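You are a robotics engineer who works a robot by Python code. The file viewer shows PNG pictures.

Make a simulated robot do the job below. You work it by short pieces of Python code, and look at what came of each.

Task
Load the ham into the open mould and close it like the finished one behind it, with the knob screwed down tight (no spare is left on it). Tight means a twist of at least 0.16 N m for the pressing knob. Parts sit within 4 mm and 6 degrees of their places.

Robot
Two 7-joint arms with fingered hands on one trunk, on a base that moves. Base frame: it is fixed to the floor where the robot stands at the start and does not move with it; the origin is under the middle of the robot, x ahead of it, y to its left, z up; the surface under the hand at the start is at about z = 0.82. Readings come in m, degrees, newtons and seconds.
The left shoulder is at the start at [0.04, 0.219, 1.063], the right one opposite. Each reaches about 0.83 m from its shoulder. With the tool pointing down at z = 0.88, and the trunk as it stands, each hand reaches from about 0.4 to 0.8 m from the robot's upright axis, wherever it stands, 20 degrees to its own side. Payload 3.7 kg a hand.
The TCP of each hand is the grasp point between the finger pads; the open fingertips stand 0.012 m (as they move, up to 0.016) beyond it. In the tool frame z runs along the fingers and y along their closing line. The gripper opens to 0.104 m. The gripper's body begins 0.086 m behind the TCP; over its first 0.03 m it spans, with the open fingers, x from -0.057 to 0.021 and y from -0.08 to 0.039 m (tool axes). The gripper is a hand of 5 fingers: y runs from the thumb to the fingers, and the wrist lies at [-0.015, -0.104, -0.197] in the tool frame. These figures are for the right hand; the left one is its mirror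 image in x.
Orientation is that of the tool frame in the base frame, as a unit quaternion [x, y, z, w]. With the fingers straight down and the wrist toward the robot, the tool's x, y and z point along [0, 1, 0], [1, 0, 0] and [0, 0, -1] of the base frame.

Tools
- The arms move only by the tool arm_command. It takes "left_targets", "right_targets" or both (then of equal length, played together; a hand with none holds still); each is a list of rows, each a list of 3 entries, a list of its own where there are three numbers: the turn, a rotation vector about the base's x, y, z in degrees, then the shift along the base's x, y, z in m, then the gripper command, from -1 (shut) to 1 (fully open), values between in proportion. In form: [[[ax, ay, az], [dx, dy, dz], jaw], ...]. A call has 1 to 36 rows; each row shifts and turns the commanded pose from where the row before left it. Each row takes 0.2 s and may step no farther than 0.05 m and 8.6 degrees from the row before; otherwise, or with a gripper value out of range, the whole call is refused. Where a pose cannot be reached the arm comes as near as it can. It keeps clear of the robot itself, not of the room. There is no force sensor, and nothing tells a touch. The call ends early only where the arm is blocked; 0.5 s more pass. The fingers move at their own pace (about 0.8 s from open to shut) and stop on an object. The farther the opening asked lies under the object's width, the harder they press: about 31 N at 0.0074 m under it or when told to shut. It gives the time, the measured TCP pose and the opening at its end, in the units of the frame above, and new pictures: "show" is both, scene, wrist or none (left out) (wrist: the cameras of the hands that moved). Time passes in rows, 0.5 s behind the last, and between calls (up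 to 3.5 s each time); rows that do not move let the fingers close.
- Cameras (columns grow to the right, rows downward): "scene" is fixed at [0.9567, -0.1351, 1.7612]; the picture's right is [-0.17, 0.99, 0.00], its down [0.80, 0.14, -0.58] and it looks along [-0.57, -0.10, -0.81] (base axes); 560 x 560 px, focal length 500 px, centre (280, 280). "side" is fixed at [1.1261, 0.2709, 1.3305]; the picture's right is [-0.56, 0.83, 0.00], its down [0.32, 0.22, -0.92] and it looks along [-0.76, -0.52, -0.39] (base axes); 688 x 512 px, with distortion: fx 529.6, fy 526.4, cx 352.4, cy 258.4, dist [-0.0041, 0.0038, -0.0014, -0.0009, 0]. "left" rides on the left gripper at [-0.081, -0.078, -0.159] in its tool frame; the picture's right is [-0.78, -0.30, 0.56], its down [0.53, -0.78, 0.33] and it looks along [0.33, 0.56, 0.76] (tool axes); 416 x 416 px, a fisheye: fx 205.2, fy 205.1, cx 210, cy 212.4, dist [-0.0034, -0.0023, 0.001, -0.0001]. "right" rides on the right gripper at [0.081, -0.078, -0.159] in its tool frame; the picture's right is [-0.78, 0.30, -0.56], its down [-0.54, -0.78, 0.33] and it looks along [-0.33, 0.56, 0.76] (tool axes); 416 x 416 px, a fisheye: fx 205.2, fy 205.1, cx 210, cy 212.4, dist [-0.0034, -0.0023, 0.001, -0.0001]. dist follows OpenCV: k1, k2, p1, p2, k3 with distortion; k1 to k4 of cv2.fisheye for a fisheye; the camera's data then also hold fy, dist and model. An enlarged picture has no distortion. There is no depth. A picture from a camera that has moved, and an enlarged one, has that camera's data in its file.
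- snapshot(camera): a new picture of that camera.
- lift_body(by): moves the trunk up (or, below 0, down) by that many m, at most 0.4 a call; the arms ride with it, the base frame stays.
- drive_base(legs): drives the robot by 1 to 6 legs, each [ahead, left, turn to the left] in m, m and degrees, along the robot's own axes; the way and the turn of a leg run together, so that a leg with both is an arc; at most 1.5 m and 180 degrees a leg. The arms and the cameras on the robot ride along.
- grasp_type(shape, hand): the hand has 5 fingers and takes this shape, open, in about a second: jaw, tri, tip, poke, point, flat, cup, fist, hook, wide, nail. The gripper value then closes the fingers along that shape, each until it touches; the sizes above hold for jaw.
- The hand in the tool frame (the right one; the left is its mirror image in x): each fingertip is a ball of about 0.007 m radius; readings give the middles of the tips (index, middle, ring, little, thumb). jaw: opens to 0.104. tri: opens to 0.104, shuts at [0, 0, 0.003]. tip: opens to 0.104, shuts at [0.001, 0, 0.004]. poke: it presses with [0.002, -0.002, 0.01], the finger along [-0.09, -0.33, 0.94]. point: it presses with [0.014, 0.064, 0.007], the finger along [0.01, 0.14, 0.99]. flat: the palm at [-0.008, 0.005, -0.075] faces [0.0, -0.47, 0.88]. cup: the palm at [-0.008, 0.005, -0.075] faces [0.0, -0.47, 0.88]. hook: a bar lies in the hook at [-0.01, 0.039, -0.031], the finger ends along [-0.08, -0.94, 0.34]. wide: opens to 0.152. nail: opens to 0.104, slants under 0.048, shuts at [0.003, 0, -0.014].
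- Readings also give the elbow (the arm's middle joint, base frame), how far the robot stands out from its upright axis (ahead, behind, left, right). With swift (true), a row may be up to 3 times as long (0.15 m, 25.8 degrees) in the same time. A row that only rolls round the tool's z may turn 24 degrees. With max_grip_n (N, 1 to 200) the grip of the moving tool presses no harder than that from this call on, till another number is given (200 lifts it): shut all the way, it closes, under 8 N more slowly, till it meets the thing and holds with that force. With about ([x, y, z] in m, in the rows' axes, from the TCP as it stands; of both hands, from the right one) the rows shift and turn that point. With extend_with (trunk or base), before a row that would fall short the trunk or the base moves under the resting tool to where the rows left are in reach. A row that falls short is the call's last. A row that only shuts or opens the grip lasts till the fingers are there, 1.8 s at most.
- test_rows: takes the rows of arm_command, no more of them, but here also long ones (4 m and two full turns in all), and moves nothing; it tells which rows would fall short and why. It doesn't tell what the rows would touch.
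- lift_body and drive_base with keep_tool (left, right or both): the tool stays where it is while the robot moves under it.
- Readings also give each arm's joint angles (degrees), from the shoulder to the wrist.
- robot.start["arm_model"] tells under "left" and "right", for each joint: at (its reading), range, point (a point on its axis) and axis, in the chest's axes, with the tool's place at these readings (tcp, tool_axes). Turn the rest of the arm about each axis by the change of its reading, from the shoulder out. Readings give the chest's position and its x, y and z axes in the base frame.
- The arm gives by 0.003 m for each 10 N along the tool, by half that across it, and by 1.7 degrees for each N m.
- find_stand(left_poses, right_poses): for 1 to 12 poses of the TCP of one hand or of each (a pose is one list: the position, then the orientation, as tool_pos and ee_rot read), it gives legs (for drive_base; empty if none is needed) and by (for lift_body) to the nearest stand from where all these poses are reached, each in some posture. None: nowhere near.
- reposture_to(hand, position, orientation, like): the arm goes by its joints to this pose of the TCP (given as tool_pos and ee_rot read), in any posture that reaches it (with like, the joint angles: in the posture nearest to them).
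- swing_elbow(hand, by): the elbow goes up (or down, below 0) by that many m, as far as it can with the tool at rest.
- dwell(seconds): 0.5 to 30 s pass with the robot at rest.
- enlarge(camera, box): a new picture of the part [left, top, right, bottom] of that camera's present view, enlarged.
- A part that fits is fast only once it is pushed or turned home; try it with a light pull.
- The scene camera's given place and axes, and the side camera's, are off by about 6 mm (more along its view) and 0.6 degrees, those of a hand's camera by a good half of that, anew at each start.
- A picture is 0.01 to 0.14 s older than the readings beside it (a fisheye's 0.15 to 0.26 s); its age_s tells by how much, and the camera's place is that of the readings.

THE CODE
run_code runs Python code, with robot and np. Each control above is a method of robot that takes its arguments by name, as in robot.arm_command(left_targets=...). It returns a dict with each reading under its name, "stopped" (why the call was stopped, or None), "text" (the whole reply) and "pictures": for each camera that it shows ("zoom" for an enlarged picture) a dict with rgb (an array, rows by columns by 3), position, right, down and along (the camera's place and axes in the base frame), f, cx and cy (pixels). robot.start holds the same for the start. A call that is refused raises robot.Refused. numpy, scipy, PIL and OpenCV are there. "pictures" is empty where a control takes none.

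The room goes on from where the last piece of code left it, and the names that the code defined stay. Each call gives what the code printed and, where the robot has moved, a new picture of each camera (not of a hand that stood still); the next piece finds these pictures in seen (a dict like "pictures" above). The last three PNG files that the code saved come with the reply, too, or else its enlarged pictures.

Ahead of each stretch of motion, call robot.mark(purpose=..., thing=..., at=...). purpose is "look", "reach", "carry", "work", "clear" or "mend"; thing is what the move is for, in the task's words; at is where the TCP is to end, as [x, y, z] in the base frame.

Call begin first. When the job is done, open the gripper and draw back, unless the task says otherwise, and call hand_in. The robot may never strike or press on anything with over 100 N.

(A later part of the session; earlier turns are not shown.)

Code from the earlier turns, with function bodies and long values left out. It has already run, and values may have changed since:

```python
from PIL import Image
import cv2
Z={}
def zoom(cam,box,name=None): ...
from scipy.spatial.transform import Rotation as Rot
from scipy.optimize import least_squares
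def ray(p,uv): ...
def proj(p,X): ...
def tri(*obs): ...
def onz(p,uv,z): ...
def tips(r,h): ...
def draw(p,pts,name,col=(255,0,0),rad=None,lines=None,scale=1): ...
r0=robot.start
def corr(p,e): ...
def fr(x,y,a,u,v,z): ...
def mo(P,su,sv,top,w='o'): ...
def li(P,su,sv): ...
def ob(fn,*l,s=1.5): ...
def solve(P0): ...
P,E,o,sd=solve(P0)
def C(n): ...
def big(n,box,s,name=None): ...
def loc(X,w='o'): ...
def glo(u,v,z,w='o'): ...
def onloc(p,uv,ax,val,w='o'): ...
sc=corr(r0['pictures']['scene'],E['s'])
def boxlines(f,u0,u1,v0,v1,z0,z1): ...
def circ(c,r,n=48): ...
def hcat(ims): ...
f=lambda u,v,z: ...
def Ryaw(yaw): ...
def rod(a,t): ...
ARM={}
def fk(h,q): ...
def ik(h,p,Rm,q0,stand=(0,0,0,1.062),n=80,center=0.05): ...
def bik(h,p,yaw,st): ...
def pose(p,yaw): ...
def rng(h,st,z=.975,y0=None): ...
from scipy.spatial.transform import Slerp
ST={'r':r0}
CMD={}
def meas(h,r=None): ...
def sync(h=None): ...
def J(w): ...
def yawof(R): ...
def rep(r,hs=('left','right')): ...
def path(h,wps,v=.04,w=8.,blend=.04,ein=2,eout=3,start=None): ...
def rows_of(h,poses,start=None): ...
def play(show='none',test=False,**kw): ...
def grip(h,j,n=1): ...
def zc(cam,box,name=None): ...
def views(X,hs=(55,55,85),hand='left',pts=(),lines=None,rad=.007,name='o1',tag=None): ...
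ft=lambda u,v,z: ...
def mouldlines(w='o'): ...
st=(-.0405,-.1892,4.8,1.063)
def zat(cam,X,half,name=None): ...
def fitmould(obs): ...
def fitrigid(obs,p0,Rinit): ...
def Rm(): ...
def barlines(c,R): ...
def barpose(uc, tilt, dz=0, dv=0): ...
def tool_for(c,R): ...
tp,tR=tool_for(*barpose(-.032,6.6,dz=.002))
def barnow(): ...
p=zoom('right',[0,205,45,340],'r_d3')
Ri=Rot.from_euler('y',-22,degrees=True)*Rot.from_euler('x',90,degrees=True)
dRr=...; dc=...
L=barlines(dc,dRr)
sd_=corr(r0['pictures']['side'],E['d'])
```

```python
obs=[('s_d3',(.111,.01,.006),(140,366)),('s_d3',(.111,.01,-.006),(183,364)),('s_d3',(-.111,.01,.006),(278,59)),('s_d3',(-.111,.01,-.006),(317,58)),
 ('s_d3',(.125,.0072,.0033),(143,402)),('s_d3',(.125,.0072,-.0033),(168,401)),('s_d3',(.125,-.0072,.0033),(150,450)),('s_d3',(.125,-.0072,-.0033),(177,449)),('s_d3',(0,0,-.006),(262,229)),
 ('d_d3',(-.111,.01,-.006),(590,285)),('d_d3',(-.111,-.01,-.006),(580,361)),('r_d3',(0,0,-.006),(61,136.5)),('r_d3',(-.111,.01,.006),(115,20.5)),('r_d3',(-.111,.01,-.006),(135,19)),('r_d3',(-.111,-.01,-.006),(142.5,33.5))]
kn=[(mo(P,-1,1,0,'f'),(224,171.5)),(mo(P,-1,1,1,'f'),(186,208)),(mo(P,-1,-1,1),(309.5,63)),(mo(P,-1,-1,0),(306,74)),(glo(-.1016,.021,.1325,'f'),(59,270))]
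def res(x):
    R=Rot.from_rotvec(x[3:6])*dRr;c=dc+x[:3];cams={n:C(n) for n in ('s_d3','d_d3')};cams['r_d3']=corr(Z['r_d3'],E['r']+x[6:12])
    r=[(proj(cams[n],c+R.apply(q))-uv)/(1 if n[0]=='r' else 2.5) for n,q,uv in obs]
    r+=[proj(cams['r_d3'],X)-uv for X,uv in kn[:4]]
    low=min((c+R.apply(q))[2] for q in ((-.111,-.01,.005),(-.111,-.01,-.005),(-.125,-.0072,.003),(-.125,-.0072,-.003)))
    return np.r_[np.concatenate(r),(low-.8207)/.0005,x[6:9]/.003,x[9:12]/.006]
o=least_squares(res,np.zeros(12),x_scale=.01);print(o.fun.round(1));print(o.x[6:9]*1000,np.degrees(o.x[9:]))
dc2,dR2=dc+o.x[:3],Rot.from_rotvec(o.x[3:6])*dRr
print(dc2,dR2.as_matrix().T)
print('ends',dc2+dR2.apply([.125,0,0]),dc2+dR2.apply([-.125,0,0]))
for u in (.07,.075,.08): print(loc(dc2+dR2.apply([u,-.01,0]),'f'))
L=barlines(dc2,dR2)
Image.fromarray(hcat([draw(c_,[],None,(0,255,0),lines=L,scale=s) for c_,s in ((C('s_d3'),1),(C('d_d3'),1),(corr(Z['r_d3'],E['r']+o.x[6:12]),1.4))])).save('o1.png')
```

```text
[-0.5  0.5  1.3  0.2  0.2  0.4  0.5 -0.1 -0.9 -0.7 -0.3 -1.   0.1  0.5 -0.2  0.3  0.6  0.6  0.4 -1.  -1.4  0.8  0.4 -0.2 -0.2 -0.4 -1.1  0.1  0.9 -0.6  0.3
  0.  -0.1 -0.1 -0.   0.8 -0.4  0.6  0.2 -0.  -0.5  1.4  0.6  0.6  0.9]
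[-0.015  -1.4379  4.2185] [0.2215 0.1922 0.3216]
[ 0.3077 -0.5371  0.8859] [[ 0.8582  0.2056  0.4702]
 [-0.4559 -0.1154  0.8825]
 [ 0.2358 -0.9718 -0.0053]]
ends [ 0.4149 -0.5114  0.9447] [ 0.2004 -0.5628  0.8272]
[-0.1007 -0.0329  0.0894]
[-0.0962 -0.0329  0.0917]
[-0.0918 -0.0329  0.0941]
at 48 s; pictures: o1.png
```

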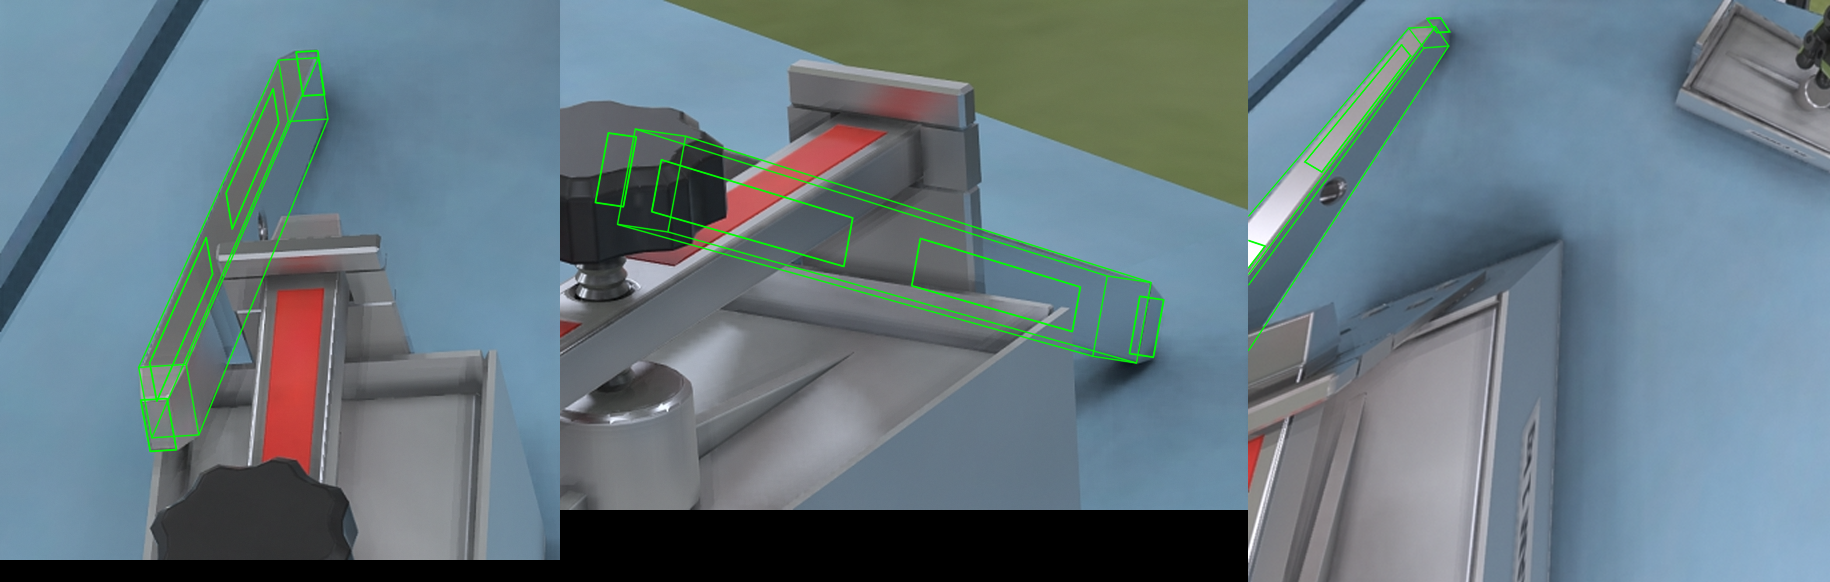

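```python
u_,v_,w_=dR2.as_matrix().T
Rg=Rot.from_matrix(np.stack([u_,-v_,-w_],1))*Rot.from_euler('x',-6,degrees=True)
print('tool z',Rg.apply([0,0,1]))
pg=dc2-Rg.apply([0,0,.002]);pre=pg+w_*.03
p,R=CMD['right']
sl=Slerp([0,1],Rot.concatenate([R,Rg]))
pl=path('right',[(p+[.005,-.03,.055],sl(.1),J(.02)),([.29,-.50,1.025],sl(.6),J(.036)),(pre+[0,0,.075],Rg,J(.038)),(pre,None,J(.038))],v=.038,w=8,blend=.035,eout=3)
pl2=path('right',[(pg,None,J(.036))],start=(pre,Rg),v=.012)
t=play(right=pl+pl2,test=True)
q=np.radians(ST['r']['right_joint angles'])
for x,S,j in pl:
    q,e,mg,el=ik('right',x,S.as_matrix(),q,st,n=30)
    print(x.round(3),'wrist',(x+S.apply([-.015,-.104,-.197])).round(3),'elbow',el.round(2),np.degrees(q).round(),round(e,4))
for c in ((-.058,.039,-.086),(-.058,.039,-.116),(-.017,.057,-.028),(-.045,.03,-.035)): print((pg+Rg.apply(c))[2]-P['z0'])
```

```text
tool z [-0.1868  0.9785 -0.087 ]
31 right hand would fall short: row 13, 14, 15, 16, 17, 18, 19, 20, 21, 22, 23, 24 (row 13: joint 6, 7 at its end (1 is at the shoulder); short by 0.016 m and 8.0 degrees; another posture of the arm reaches the last pose; with extend_with the robot looks for a place from which the rows are in reach)
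right fingertips at the last pose, as now bent (base frame): [[0.314, -0.535, 0.892], [0.295, -0.541, 0.89], [0.295, -0.607, 0.885], [0.286, -0.614, 0.881], [0.314, -0.54, 0.878]]
[ 0.246 -0.309  0.969] wrist [ 0.352 -0.313  1.165] elbow [ 0.24 -0.58  1.21] [-52. 139.  63. 115. 152. -85. -93.] 0.0
[ 0.248 -0.319  0.986] wrist [ 0.343 -0.321  1.189] elbow [ 0.22 -0.59  1.22] [-48. 137.  64. 116. 152. -88. -97.] 0.0
[ 0.252 -0.338  1.008] wrist [ 0.33  -0.34   1.217] elbow [ 0.2  -0.6   1.23] [ -43.  134.   64.  117.  151.  -92. -103.] 0.0
[ 0.255 -0.351  1.014] wrist [ 0.317 -0.356  1.228] elbow [ 0.18 -0.62  1.23] [ -39.  131.   63.  119.  149.  -93. -110.] 0.0
[ 0.258 -0.366  1.017] wrist [ 0.303 -0.374  1.235] elbow [ 0.16 -0.63  1.23] [ -35.  127.   61.  121.  146.  -93. -118.] 0.0
[ 0.262 -0.382  1.018] wrist [ 0.291 -0.396  1.239] elbow [ 0.14 -0.65  1.22] [ -31.  123.   59.  123.  143.  -94. -126.] 0.0
[ 0.266 -0.398  1.019] wrist [ 0.278 -0.42   1.241] elbow [ 0.12 -0.67  1.21] [ -27.  118.   56.  125.  140.  -95. -134.] 0.0
[ 0.27  -0.414  1.02 ] wrist [ 0.267 -0.445  1.241] elbow [ 0.1  -0.68  1.19] [ -23.  113.   53.  127.  137.  -96. -142.] 0.0
[ 0.273 -0.43   1.021] wrist [ 0.257 -0.472  1.239] elbow [ 0.09 -0.7   1.16] [ -18.  107.   51.  128.  133.  -98. -151.] 0.0
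[ 0.277 -0.446  1.022] wrist [ 0.248 -0.5    1.237] elbow [ 0.07 -0.71  1.13] [ -14.  100.   48.  128.  129. -101. -159.] 0.0
[ 0.281 -0.462  1.023] wrist [ 0.241 -0.528  1.232] elbow [ 0.06 -0.72  1.09] [ -10.   93.   47.  127.  126. -105. -169.] 0.0
[ 0.285 -0.478  1.023] wrist [ 0.236 -0.558  1.226] elbow [ 0.06 -0.72  1.06] [  -3.   86.   43.  126.  122. -109. -172.] 0.0205
[ 0.289 -0.493  1.02 ] wrist [ 0.233 -0.587  1.215] elbow [ 0.09 -0.7   0.99] [  20.   72.   29.  124.  117. -115. -172.] 0.0479
[ 0.292 -0.504  1.016] wrist [ 0.231 -0.612  1.202] elbow [ 0.09 -0.69  0.96] [  18.   66.   35.  121.  115. -115. -172.] 0.0893
[ 0.295 -0.513  1.011] wrist [ 0.232 -0.636  1.186] elbow [ 0.1  -0.68  0.93] [  17.   60.   39.  117.  113. -115. -172.] 0.1304
[ 0.298 -0.522  1.004] wrist [ 0.234 -0.658  1.169] elbow [ 0.1  -0.66  0.91] [  18.   55.   41.  112.  112. -115. -172.] 0.1729
[ 0.301 -0.53   0.996] wrist [ 0.239 -0.68   1.15 ] elbow [ 0.11 -0.65  0.89] [  18.   51.   43.  106.  111. -115. -172.] 0.2168
[ 0.304 -0.539  0.989] wrist [ 0.247 -0.701  1.131] elbow [ 0.12 -0.64  0.88] [  20.   48.   44.   99.  111. -115. -172.] 0.2625
[ 0.307 -0.547  0.981] wrist [ 0.256 -0.721  1.111] elbow [ 0.13 -0.63  0.87] [  22.   46.   44.   89.  112. -115. -172.] 0.3114
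[ 0.31  -0.554  0.972] wrist [ 0.267 -0.738  1.091] elbow [ 0.14 -0.62  0.87] [  25.   44.   43.   77.  112. -115. -172.] 0.3656
[ 0.312 -0.56   0.963] wrist [ 0.28  -0.753  1.071] elbow [ 0.16 -0.62  0.88] [  29.   44.   40.   61.  113. -115. -172.] 0.4309
[ 0.315 -0.567  0.942] wrist [ 0.289 -0.764  1.043] elbow [ 0.15 -0.62  0.88] [  27.   45.   37.   50.  111. -115. -172.] 0.4828
[ 0.315 -0.568  0.914] wrist [ 0.289 -0.765  1.015] elbow [ 0.12 -0.62  0.86] [  19.   43.   40.   57.  108. -115. -172.] 0.4778
[ 0.315 -0.568  0.895] wrist [ 0.289 -0.765  0.997] elbow [ 0.11 -0.62  0.85] [  15.   41.   42.   60.  107. -115. -172.] 0.4794
[ 0.315 -0.568  0.886] wrist [ 0.289 -0.765  0.987] elbow [ 0.1  -0.61  0.84] [  13.   41.   42.   62.  106. -115. -172.] 0.4802
0.011397609268219422
0.014006455760990244
0.009825500660042064
0.020979917350465005
at 48 s; pictures: scene, side
```

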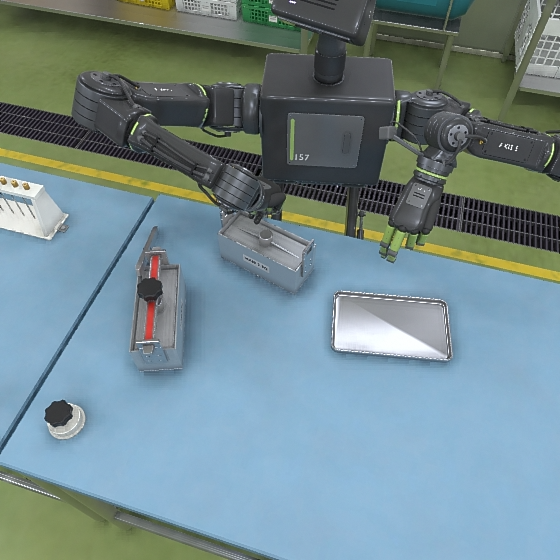

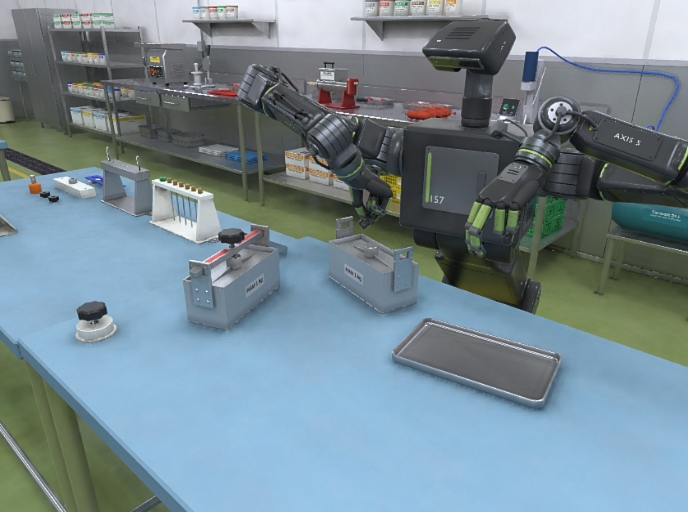

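```python
rs=np.random.RandomState(0)
def allik(h,p,R,N=40):
    out=[]
    for i in range(N):
        q0=rs.uniform(ARM[h]['lo'],ARM[h]['hi'])
        q,e,mg,el=ik(h,p,R.as_matrix(),q0,st,n=70)
        if e<.001 and not any(np.abs(q-o[0]).max()<.35 for o in out): out.append((q,mg,el))
    return sorted(out,key=lambda o:-o[1])
for nm,(p_,R_) in (('grasp',(pg,Rg)),('mould',(tp,tR))):
    print(nm)
    for q,mg,el in allik('right',p_,R_): print(np.degrees(q).round(),round(mg),el.round(2))
```

```text
grasp
[  85.  101. -101.   97.  -35.   73. -132.] 40 [-0.   -0.72  1.06]
[  60.  101.  -80.   97.  -29.   70. -137.] 35 [ 0.01 -0.72  1.09]
[ 111.  104. -120.   97.  -42.   77. -127.] 27 [-0.01 -0.72  1.03]
[  22.  105.  -53.   97.  -17.   66. -147.] 25 [ 0.03 -0.71  1.13]
[ -27.   63.   38.   97.  -60.   92. -114.] 23 [-0.   -0.69  0.94]
[-24.  62.  38.  97. 119. -94.  67.] 21 [-0.   -0.69  0.93]
[ 120.   25.  126.   97. -117.  -96.  -31.] 19 [ 0.28 -0.53  1.19]
[119.  24. 126.  97.  63.  97. 148.] 18 [ 0.28 -0.53  1.19]
[ -30.  132.  -39.   97. -151.  -70.   -7.] 13 [ 0.15 -0.64  1.23]
[ 42. 102. -67.  97. 155. -68.  39.] 9 [ 0.01 -0.72  1.11]
[-32. 133. -40.  97.  32.  71. 172.] 0 [ 0.16 -0.63  1.23]
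[ 164.   59.  143.   97.   12.   65. -172.] 0 [ 0.1  -0.67  1.21]
mould
[ 99.  44. -83. 115. -41.  97. 107.] 18 [ 0.27 -0.59  1.1 ]
[ 94.  43. -77. 115. 137. -99. -70.] 16 [ 0.28 -0.58  1.09]
[-53. 140.  62. 115. 152. -84. -92.] 7 [ 0.24 -0.57  1.21]
[-48. 143.  56. 115. -24.  81.  83.] 4 [ 0.23 -0.56  1.23]
[  71.   34.  -48.  115.  130. -115.  -55.] 0 [ 0.29 -0.54  0.99]
at 48 s; pictures: none, as the robot has not moved
```

```python
def fkb(h,q):
    x,R,pts,axs=fk(h,q);B=rod([0,0,1],np.radians(st[2]));o=np.array([st[0],st[1],st[3]])
    return B@x+o,Rot.from_matrix(B@R),pts@B.T+o
qa=np.radians(ST['r']['right_joint angles'])
pu=pre+[0,0,.09]
for seed in ([42,102,-67,97,155,-68,39],[10,95,-30,97,150,-75,45],[-10,80,10,97,135,-85,55]):
    qb,e,mg,el=ik('right',pu,Rg.as_matrix(),np.radians(seed),st,n=60);print(np.degrees(qb).round(),e,mg,el)
for s in np.linspace(0,1,9):
    x,S,pts=fkb('right',qa+(qb-qa)*s);print(x.round(3),'z',S.apply([0,0,1]).round(2),'y',S.apply([0,1,0]).round(2),'wrist',pts[5].round(2),'el',pts[3].round(2))
```

```text
[ 63. 103. -67.  92. 149. -84.  54.] 2.63268363211515e-16 14.699655291901651 [ 0.0002 -0.7177  1.0956]
[ 52. 104. -60.  92. 152. -83.  51.] 7.460766599939406e-17 11.77747290637779 [ 0.0017 -0.7161  1.1094]
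[ -25.   72.   47.   92.  127. -101.   72.] 1.2669726084906878e-16 14.453428832335076 [ 0.0182 -0.7086  0.9807]
[ 0.242 -0.302  0.962] z [-0.04 -0.11 -0.99] y [-0.93  0.38 -0.  ] wrist [ 0.35 -0.31  1.16] el [ 0.24 -0.57  1.21]
[ 0.268 -0.344  0.982] z [-0.11 -0.22 -0.97] y [-0.68  0.73 -0.09] wrist [ 0.37 -0.37  1.18] el [ 0.21 -0.61  1.21]
[ 0.282 -0.384  0.999] z [-0.26 -0.25 -0.93] y [-0.31  0.94 -0.16] wrist [ 0.38 -0.43  1.2 ] el [ 0.18 -0.64  1.19]
[ 0.289 -0.422  1.012] z [-0.44 -0.15 -0.89] y [ 0.11  0.97 -0.22] wrist [ 0.38 -0.5   1.2 ] el [ 0.15 -0.67  1.17]
[ 0.293 -0.455  1.019] z [-0.59  0.05 -0.81] y [ 0.47  0.84 -0.29] wrist [ 0.37 -0.56  1.2 ] el [ 0.12 -0.69  1.14]
[ 0.296 -0.486  1.02 ] z [-0.65  0.33 -0.69] y [ 0.71  0.59 -0.39] wrist [ 0.35 -0.62  1.19] el [ 0.09 -0.71  1.1 ]
[ 0.301 -0.515  1.015] z [-0.59  0.62 -0.52] y [ 0.79  0.31 -0.53] wrist [ 0.33 -0.68  1.16] el [ 0.06 -0.72  1.07]
[ 0.308 -0.543  1.   ] z [-0.43  0.85 -0.3 ] y [ 0.7   0.1  -0.71] wrist [ 0.31 -0.73  1.13] el [ 0.04 -0.72  1.02]
[ 0.315 -0.568  0.976] z [-0.19  0.98 -0.09] y [ 0.48  0.01 -0.88] wrist [ 0.29 -0.77  1.08] el [ 0.02 -0.71  0.98]
at 48 s; pictures: none, as the robot has not moved
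```

```python
qb,e,mg,el=ik('right',pu,Rg.as_matrix(),np.radians([-10,80,10,97,135,-85,55]),st,n=60)
wps=[]
for s in np.linspace(0,1,9)[1:-1]:
    x,S,pts=fkb('right',qa+(qb-qa)*s);wps.append((x+[0,0,.025*min(1,8*s)*(1-s)],S,J(min(.038,.1*s))))
wps+=[(pu,Rg,J(.038)),(pre+[0,0,.02],Rg,J(.038))]
pl=path('right',wps,v=.035,w=8.2,blend=.02,ein=1,eout=2)
print(len(pl))
t=play(right=pl,test=True)
t2=robot.test_rows(right_targets=rows_of('right',pl[1::2]+[pl[-1],(pre,Rg,0),(pg,Rg,0)]));print(t2['text'])
```

```text
30
30 every row is in reach
right fingertips at the last pose, as now bent (base frame): [[0.322, -0.564, 0.912], [0.303, -0.571, 0.91], [0.302, -0.637, 0.905], [0.293, -0.644, 0.901], [0.321, -0.569, 0.898]]
every row is in reach
right fingertips at the last pose, as now bent (base frame): [[0.314, -0.535, 0.893], [0.295, -0.542, 0.89], [0.295, -0.608, 0.886], [0.286, -0.615, 0.882], [0.314, -0.54, 0.879]]
at 48 s; pictures: scene, side
```

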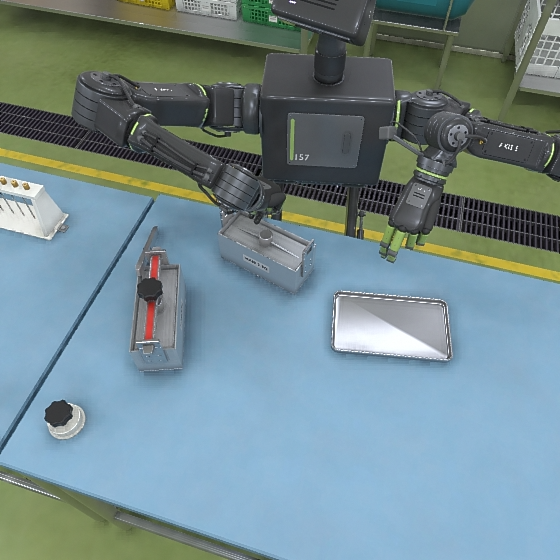

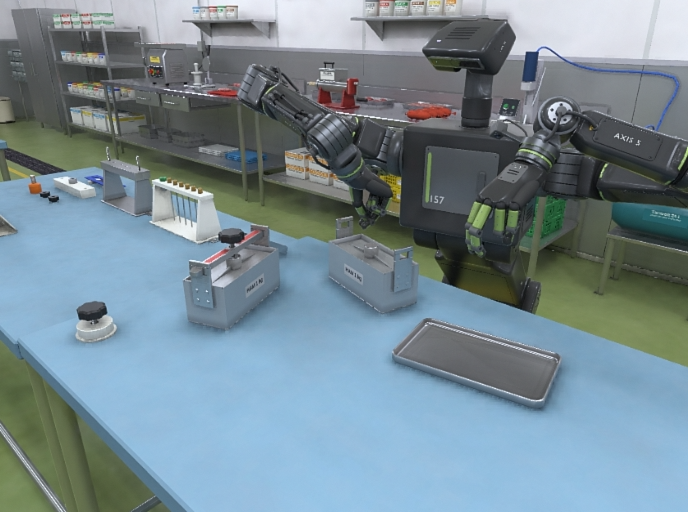

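```python
robot.mark(purpose='mend',thing='bar',at=list(pre+[0,0,.02]))
r=play(right=pl)
print(r['right_elbow'])
T=tips(r,'right');print(dR2.inv().apply(T-dc2)*1000)
v=views(dc2+[0,-.03,0],hs=(50,75,110),hand='right',pts=T[[0,1,4]],lines=barlines(dc2,dR2),tag='e1')
```

```text
t 55.0 stopped None base [-0.0405, -0.1892, 4.8] chest z 1.0636
right [ 0.3119 -0.5668  0.9083] yaw 1.98 z [-0.1888  0.9784 -0.0846] open 0.0344 q [-19.7, 62.7, 39.6, 92.2, 118.6, -100.6, 67.3] 
   err mm [-3.2029  1.4284  2.3473] deg [ 0.1494 -0.0663  0.1214] 
   tips [[0.009, 0.0258, 0.0044], [-0.008, 0.0254, 0.0042], [-0.0252, -0.0068, -0.0555], [-0.0359, -0.008, -0.0622], [0.0002, -0.0271, 0.0033]]
[0.0127, -0.6932, 0.9339]
[[ 17.0972  -4.8715  27.9624]
 [  0.0967  -4.4827  28.1346]
 [-17.1236  33.5836  84.27  ]
 [-27.8215  35.4392  90.8222]
 [  8.2026  47.8514  23.692 ]]
at 55 s; pictures: scene, right, side, o1.png
```

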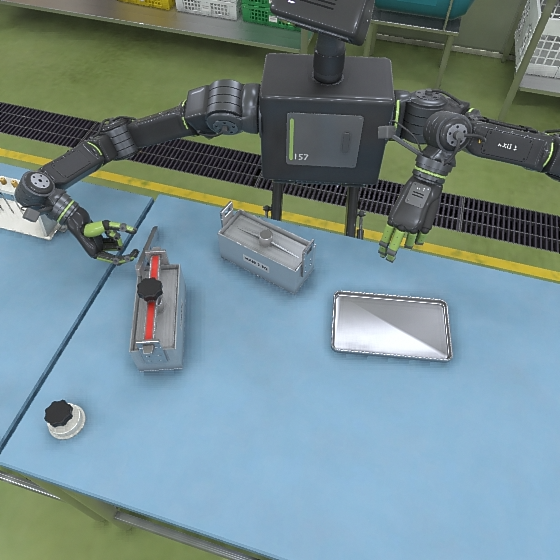

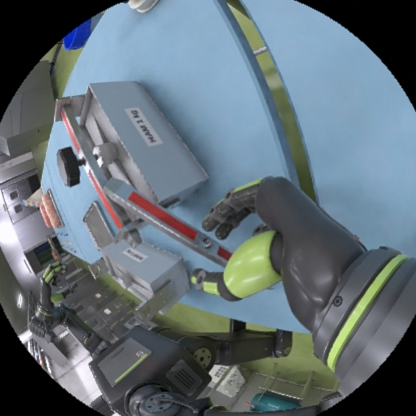

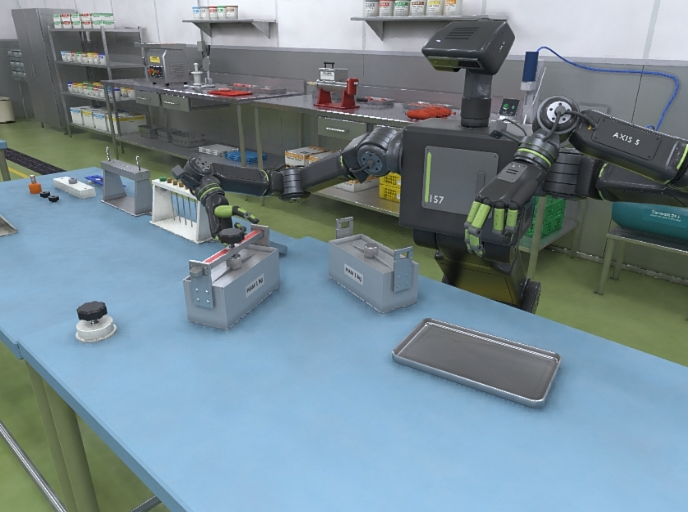

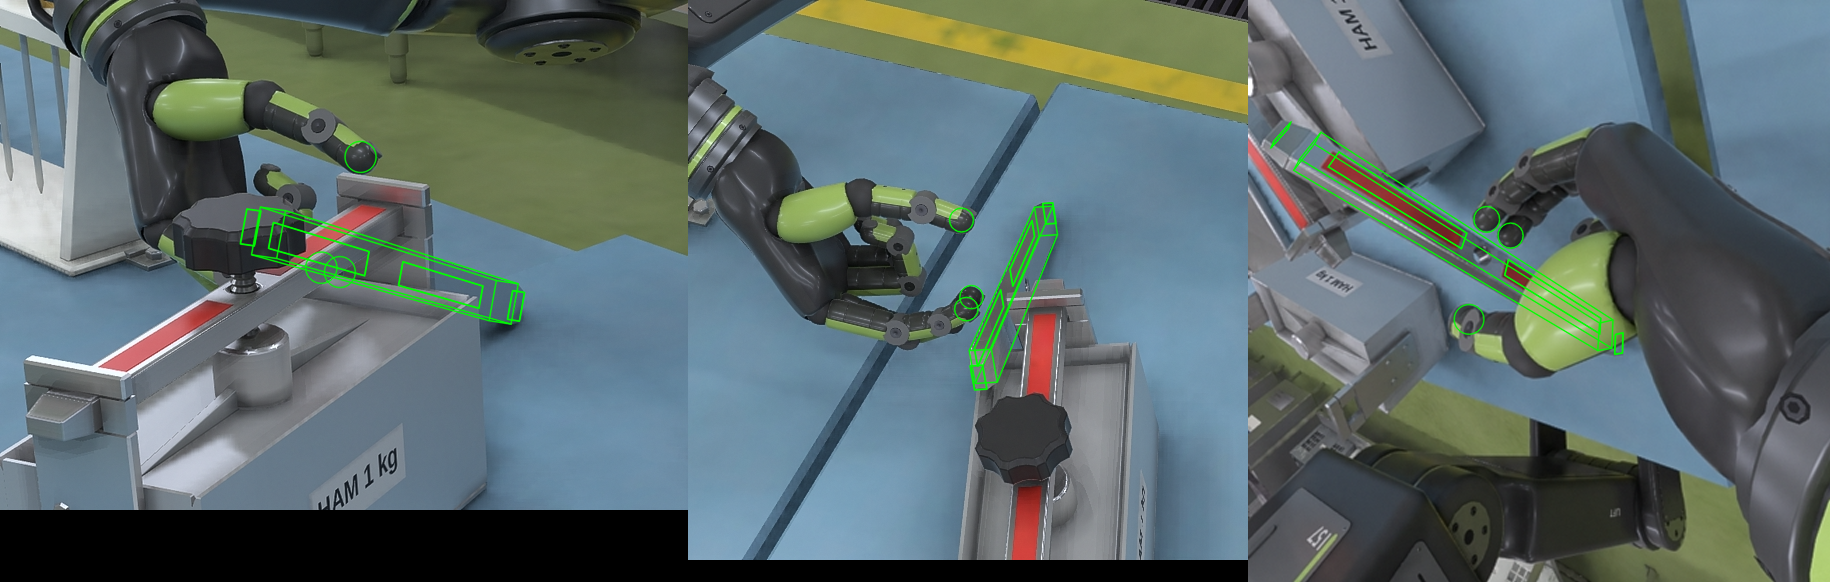

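```python
CMD['right']=(CMD['right'][0]+np.array([-.0021,.0016,.0019]),CMD['right'][1])
robot.mark(purpose='mend',thing='bar',at=list(pg))
pl=path('right',[(pre-w_*.006,Rg,J(.038)),(pg,None,None)],v=.012,blend=.008,ein=1,eout=2)
r=play(right=pl)
T=tips(r,'right');print(dR2.inv().apply(T-dc2)*1000)
v=views(dc2+[0,-.01,0],hs=(40,40,60),hand='right',pts=T[[0,1,4]],lines=barlines(dc2,dR2),tag='e2')
```

```text
t 56.5 stopped None base [-0.0405, -0.1892, 4.8] chest z 1.0639
right [ 0.3085 -0.5393  0.8866] yaw 1.73 z [-0.1859  0.9789 -0.0854] open 0.0344 q [-22.1, 59.8, 38.1, 97.7, 116.9, -96.2, 68.3] 
   err mm [ 0.4701 -0.2255  0.4878] deg [ 0.1097 -0.0977 -0.0465] 
   tips [[0.009, 0.0258, 0.0044], [-0.008, 0.0254, 0.0042], [-0.0252, -0.0068, -0.0555], [-0.0359, -0.008, -0.0622], [0.0002, -0.0271, 0.0033]]
[[  9.6439 -25.6467   0.6261]
 [ -7.3571 -25.264    0.7599]
 [-24.7158  12.9124  56.7778]
 [-35.4289  14.7776  63.3025]
 [  0.7387  27.0638  -3.7737]]
at 57 s; pictures: scene, right, side, o1.png
```

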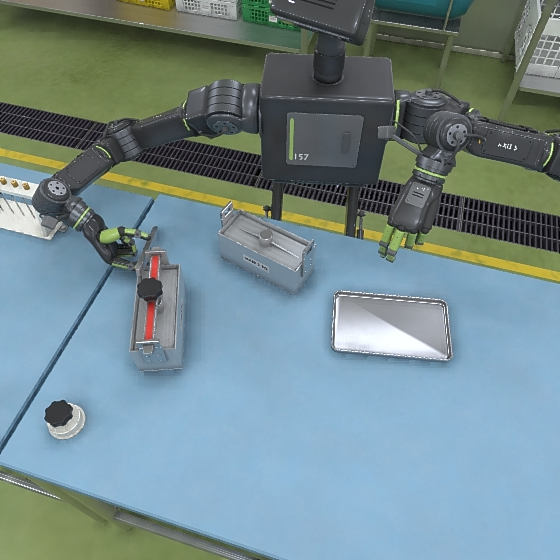

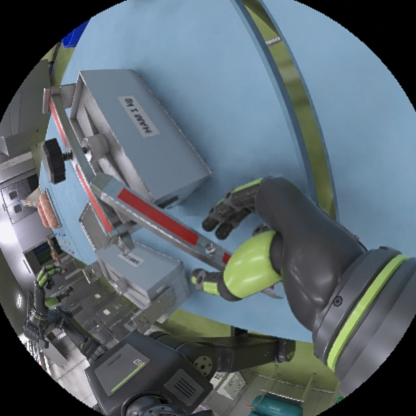

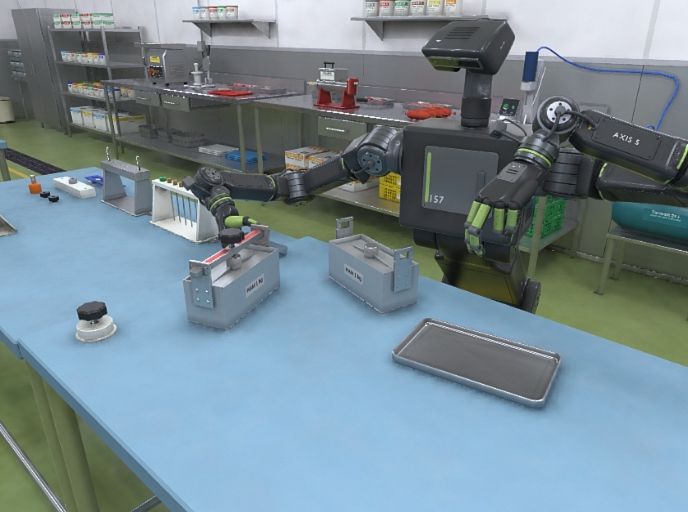

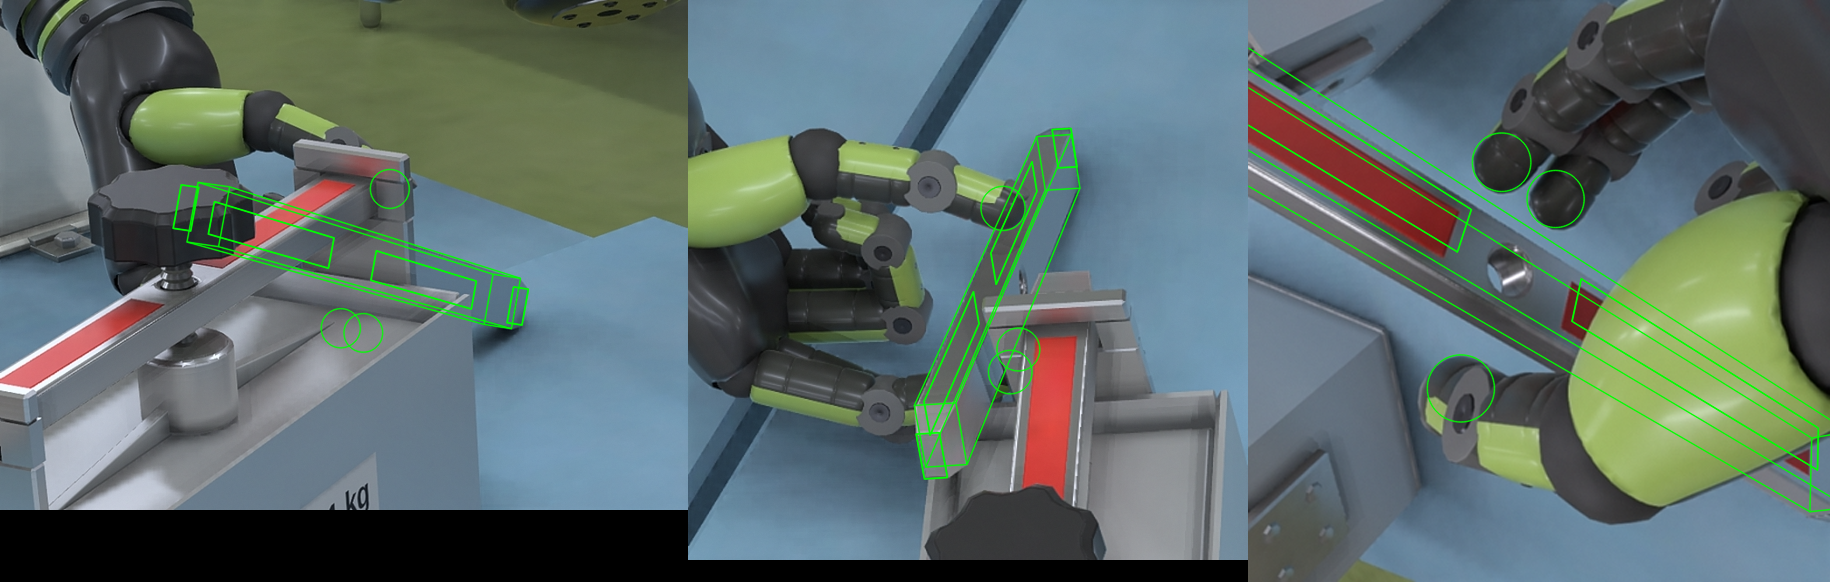

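```python
p,R=CMD['right'];p2=p+u_*.002+v_*.001
robot.mark(purpose='mend',thing='bar',at=list(p2))
r=play(right=[(p2,R,J(.03)),(p2,R,-1)],max_grip_n=20)
T=tips(r,'right');print(dR2.inv().apply(T-dc2)*1000)
v=views(dc2+[0,-.01,0],hs=(40,40,60),hand='right',pts=T[[0,1,4]],lines=barlines(dc2,dR2),tag='e3')
```

```text
t 58.0 stopped None base [-0.0405, -0.1892, 4.8] chest z 1.0639
right [ 0.3098 -0.5401  0.8883] yaw 1.73 z [-0.1859  0.9789 -0.0854] open 0.0163 q [-21.9, 60.1, 38.1, 97.8, 117.1, -96.2, 68.5] 
   err mm [ 0.5095 -1.3214  0.3648] deg [ 0.1097 -0.0977 -0.0465] 
   tips [[0.0085, 0.0148, 0.0039], [-0.0087, 0.0151, 0.0039], [-0.0243, -0.0066, -0.0585], [-0.0356, -0.0083, -0.0634], [-0.0002, -0.0136, 0.0018]]
[[ 10.8722 -13.6552   1.0578]
 [ -6.3271 -13.9899   1.0649]
 [-22.0696  14.0262  60.8586]
 [-33.3808  16.2009  65.5403]
 [  2.1133  14.7911   0.1914]]
at 58 s; pictures: scene, right, side, o1.png
```

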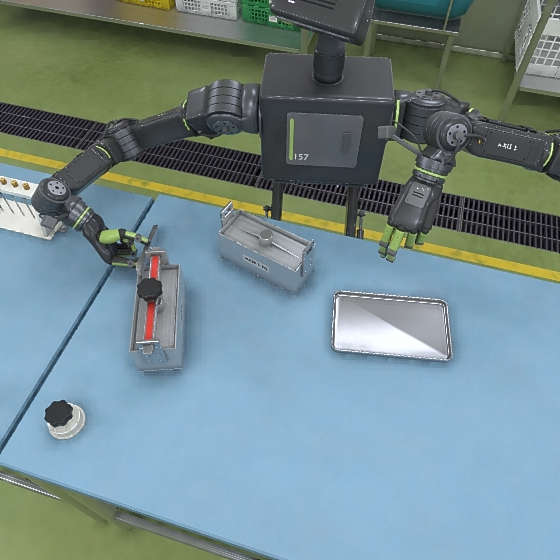

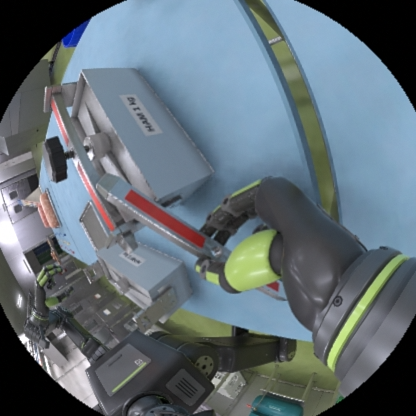

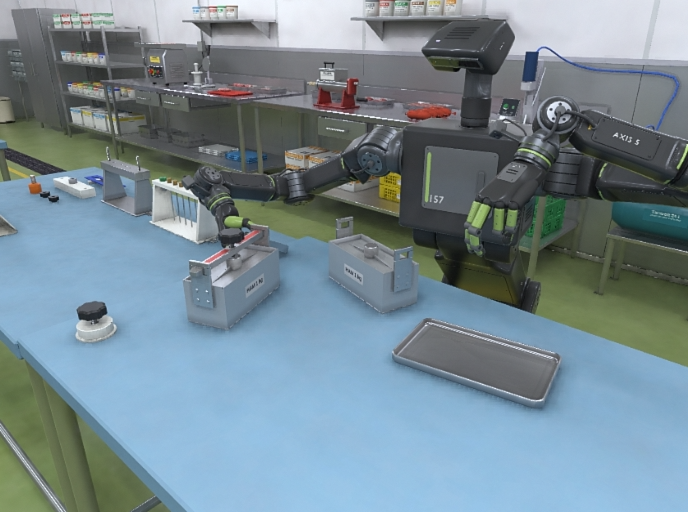

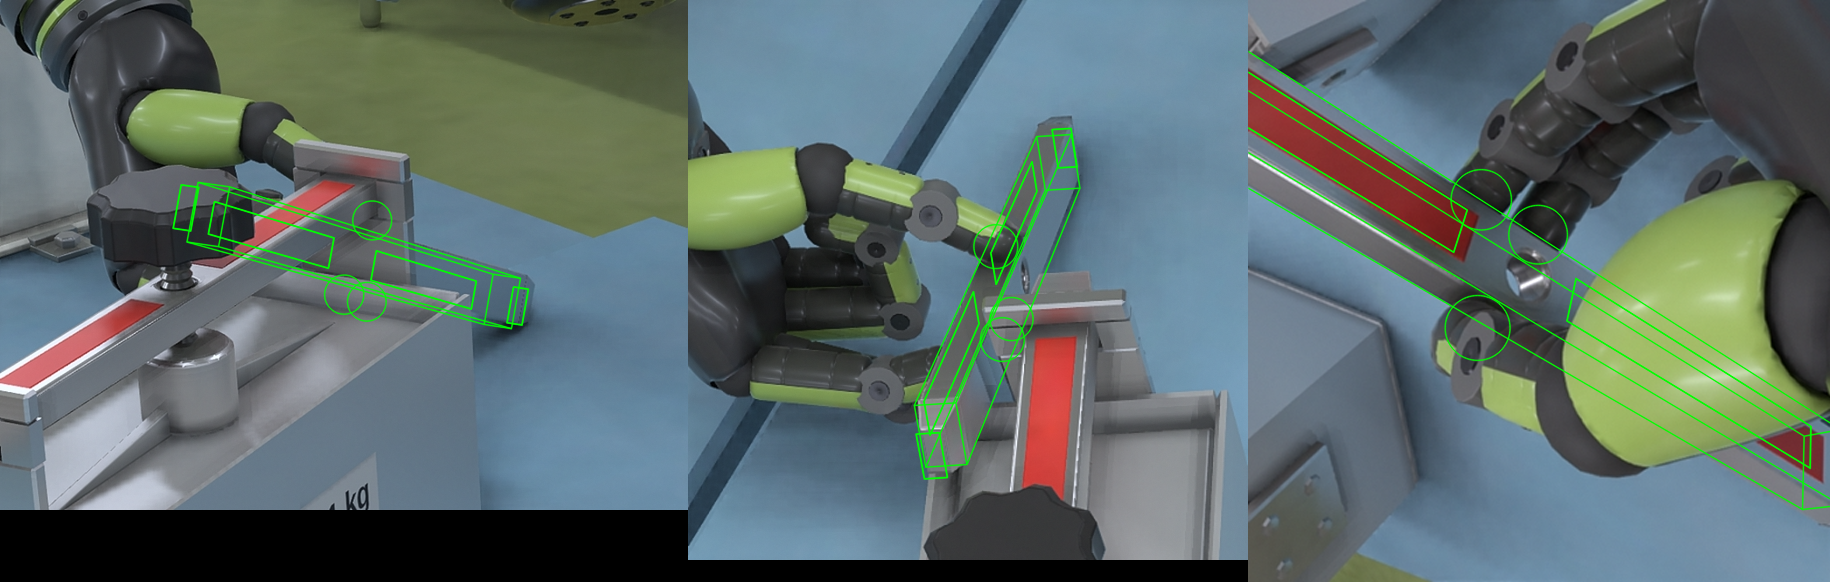

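```python
HB=[130,185,270,305]
def hb(name): 
    p=zoom('right',HB);Z[name]=p;return p['rgb']
h0=hb('r_g0')
p,R=CMD['right'];p2=p+[0,0,.02]+w_*.003
robot.mark(purpose='mend',thing='bar',at=list(p2))
r=play(right=path('right',[(p2,None,-1)],v=.01,ein=1,eout=1))
h1=hb('r_g1')
Image.fromarray(np.hstack([cv2.resize(h,None,fx=2,fy=2,interpolation=cv2.INTER_CUBIC) for h in (h0,h1)])).save('o1.png')
```

```text
t 59.3 stopped None base [-0.0405, -0.1892, 4.8] chest z 1.0639
right [ 0.3108 -0.5435  0.909 ] yaw 1.73 z [-0.1859  0.9789 -0.0854] open 0.0139 q [-21.3, 61.6, 40.0, 97.8, 118.7, -97.6, 70.7] 
   err mm [ 0.8022 -1.806   1.0807] deg [ 0.1097 -0.0977 -0.0465] 
   tips [[0.0085, 0.0148, 0.0039], [-0.0076, 0.0161, 0.0035], [-0.0254, -0.0065, -0.0651], [-0.0368, -0.0064, -0.0696], [-0.0007, -0.0142, 0.0019]]
at 59 s; pictures: scene, right, side, o1.png
```

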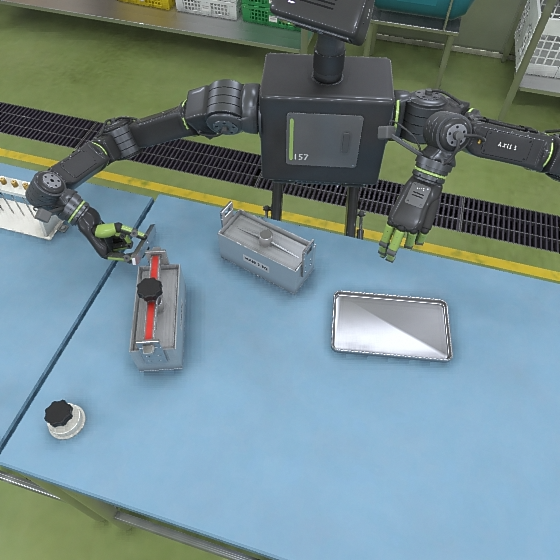

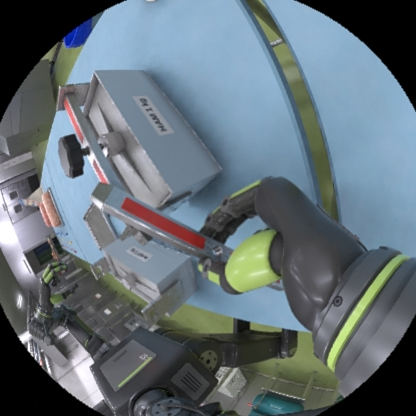

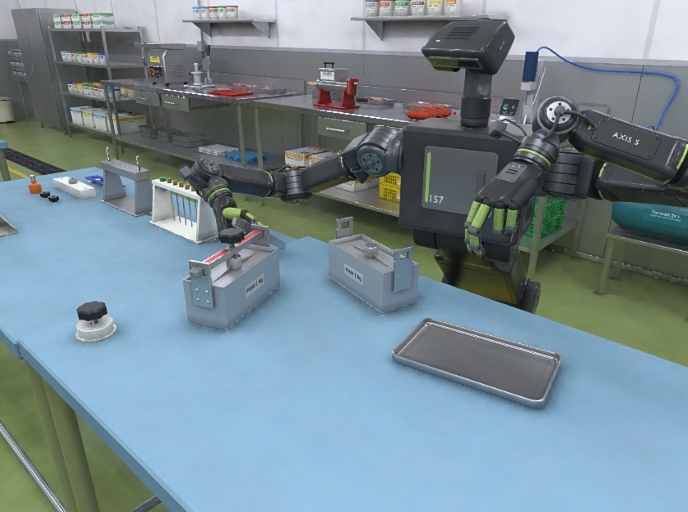

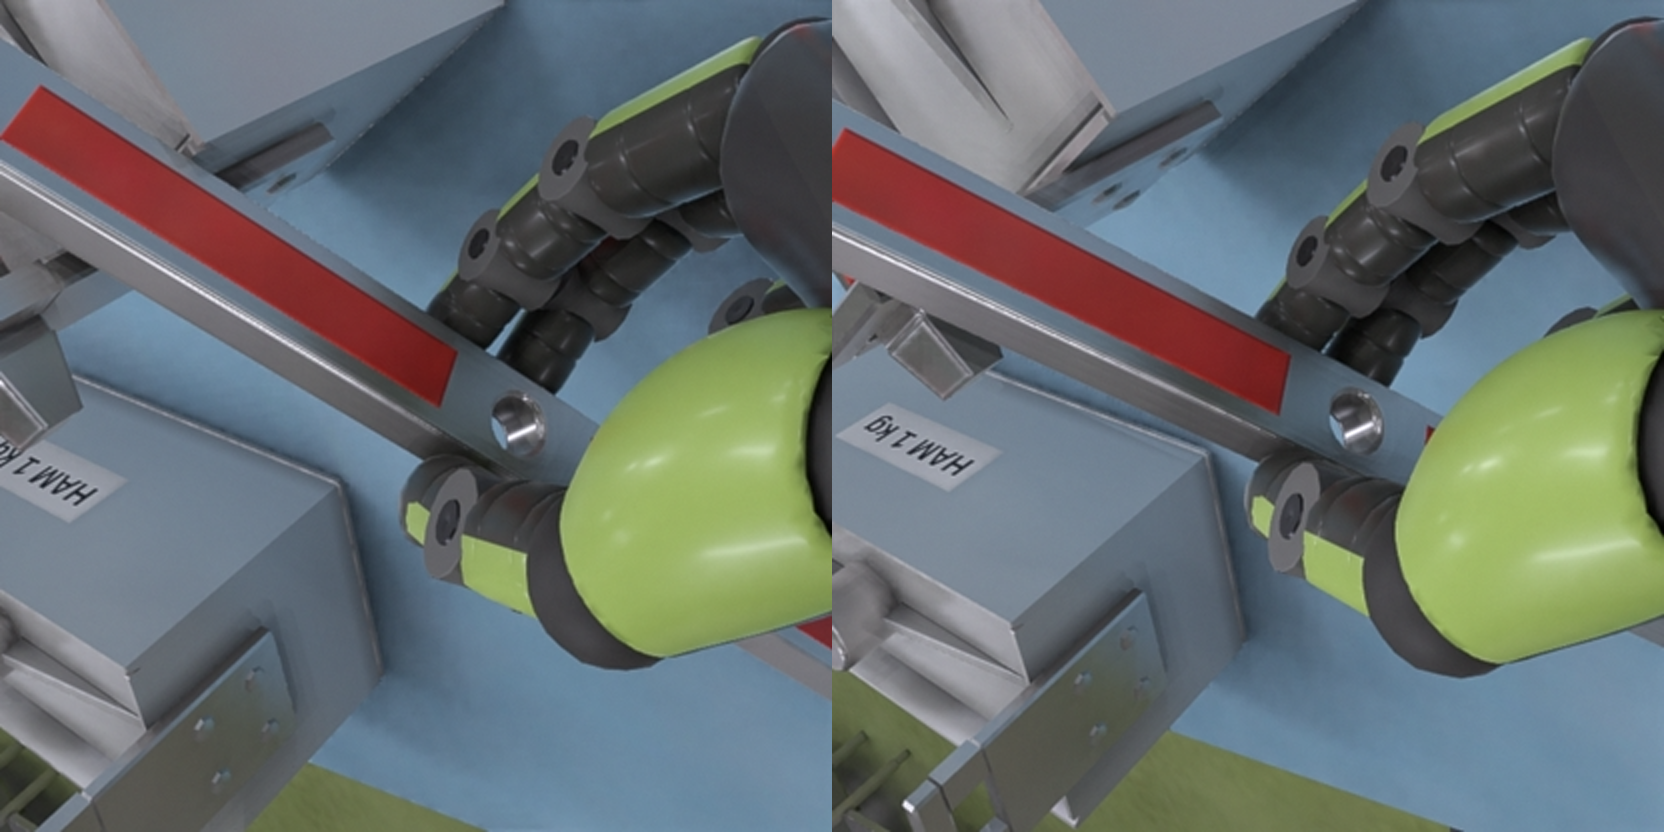

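```python
r=robot.dwell(seconds=2);rep(r,['right'])
h2=hb('r_g2')
def redfeat(im):
    im=im.astype(int);m=((im[...,0]-im[...,1])>35)&(im[...,0]>1.7*im[...,2])
    n,lab,stt,cen=cv2.connectedComponentsWithStats(m.astype(np.uint8))
    k=1+np.argmax(stt[1:,4]);ys,xs=np.nonzero(lab==k)
    return stt[k,4],cen[k].round(2),np.degrees(np.arctan2(*np.linalg.eigh(np.cov(xs,ys))[1][::-1,1])).round(2)
for h in (h0,h1,h2): print(redfeat(h))
Image.fromarray(np.hstack([cv2.resize(h,None,fx=2,fy=2,interpolation=cv2.INTER_CUBIC) for h in (h1,h2)])).save('o1.png')
```

```text
t 61.3 stopped None base [-0.0405, -0.1892, 4.8] chest z 1.0639
right [ 0.3108 -0.5433  0.909 ] yaw 1.73 z [-0.1859  0.9789 -0.0854] open 0.0142 q [-21.3, 61.6, 40.0, 97.9, 118.7, -97.6, 70.7] 
   err mm [ 0.8022 -1.606   1.0807] deg [ 0.1097 -0.0977 -0.0465] 
   tips [[0.0085, 0.0148, 0.0039], [-0.009, 0.0158, 0.0048], [-0.0256, -0.0038, -0.0652], [-0.0373, -0.0058, -0.0711], [-0.0003, -0.0145, 0.002]]
(np.int32(7755), array([114.58, 121.42]), np.float64(-147.83))
(np.int32(8043), array([110.49, 135.15]), np.float64(-153.3))
(np.int32(7882), array([111.97, 127.37]), np.float64(-150.47))
at 61 s; pictures: scene, side, o1.png
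```

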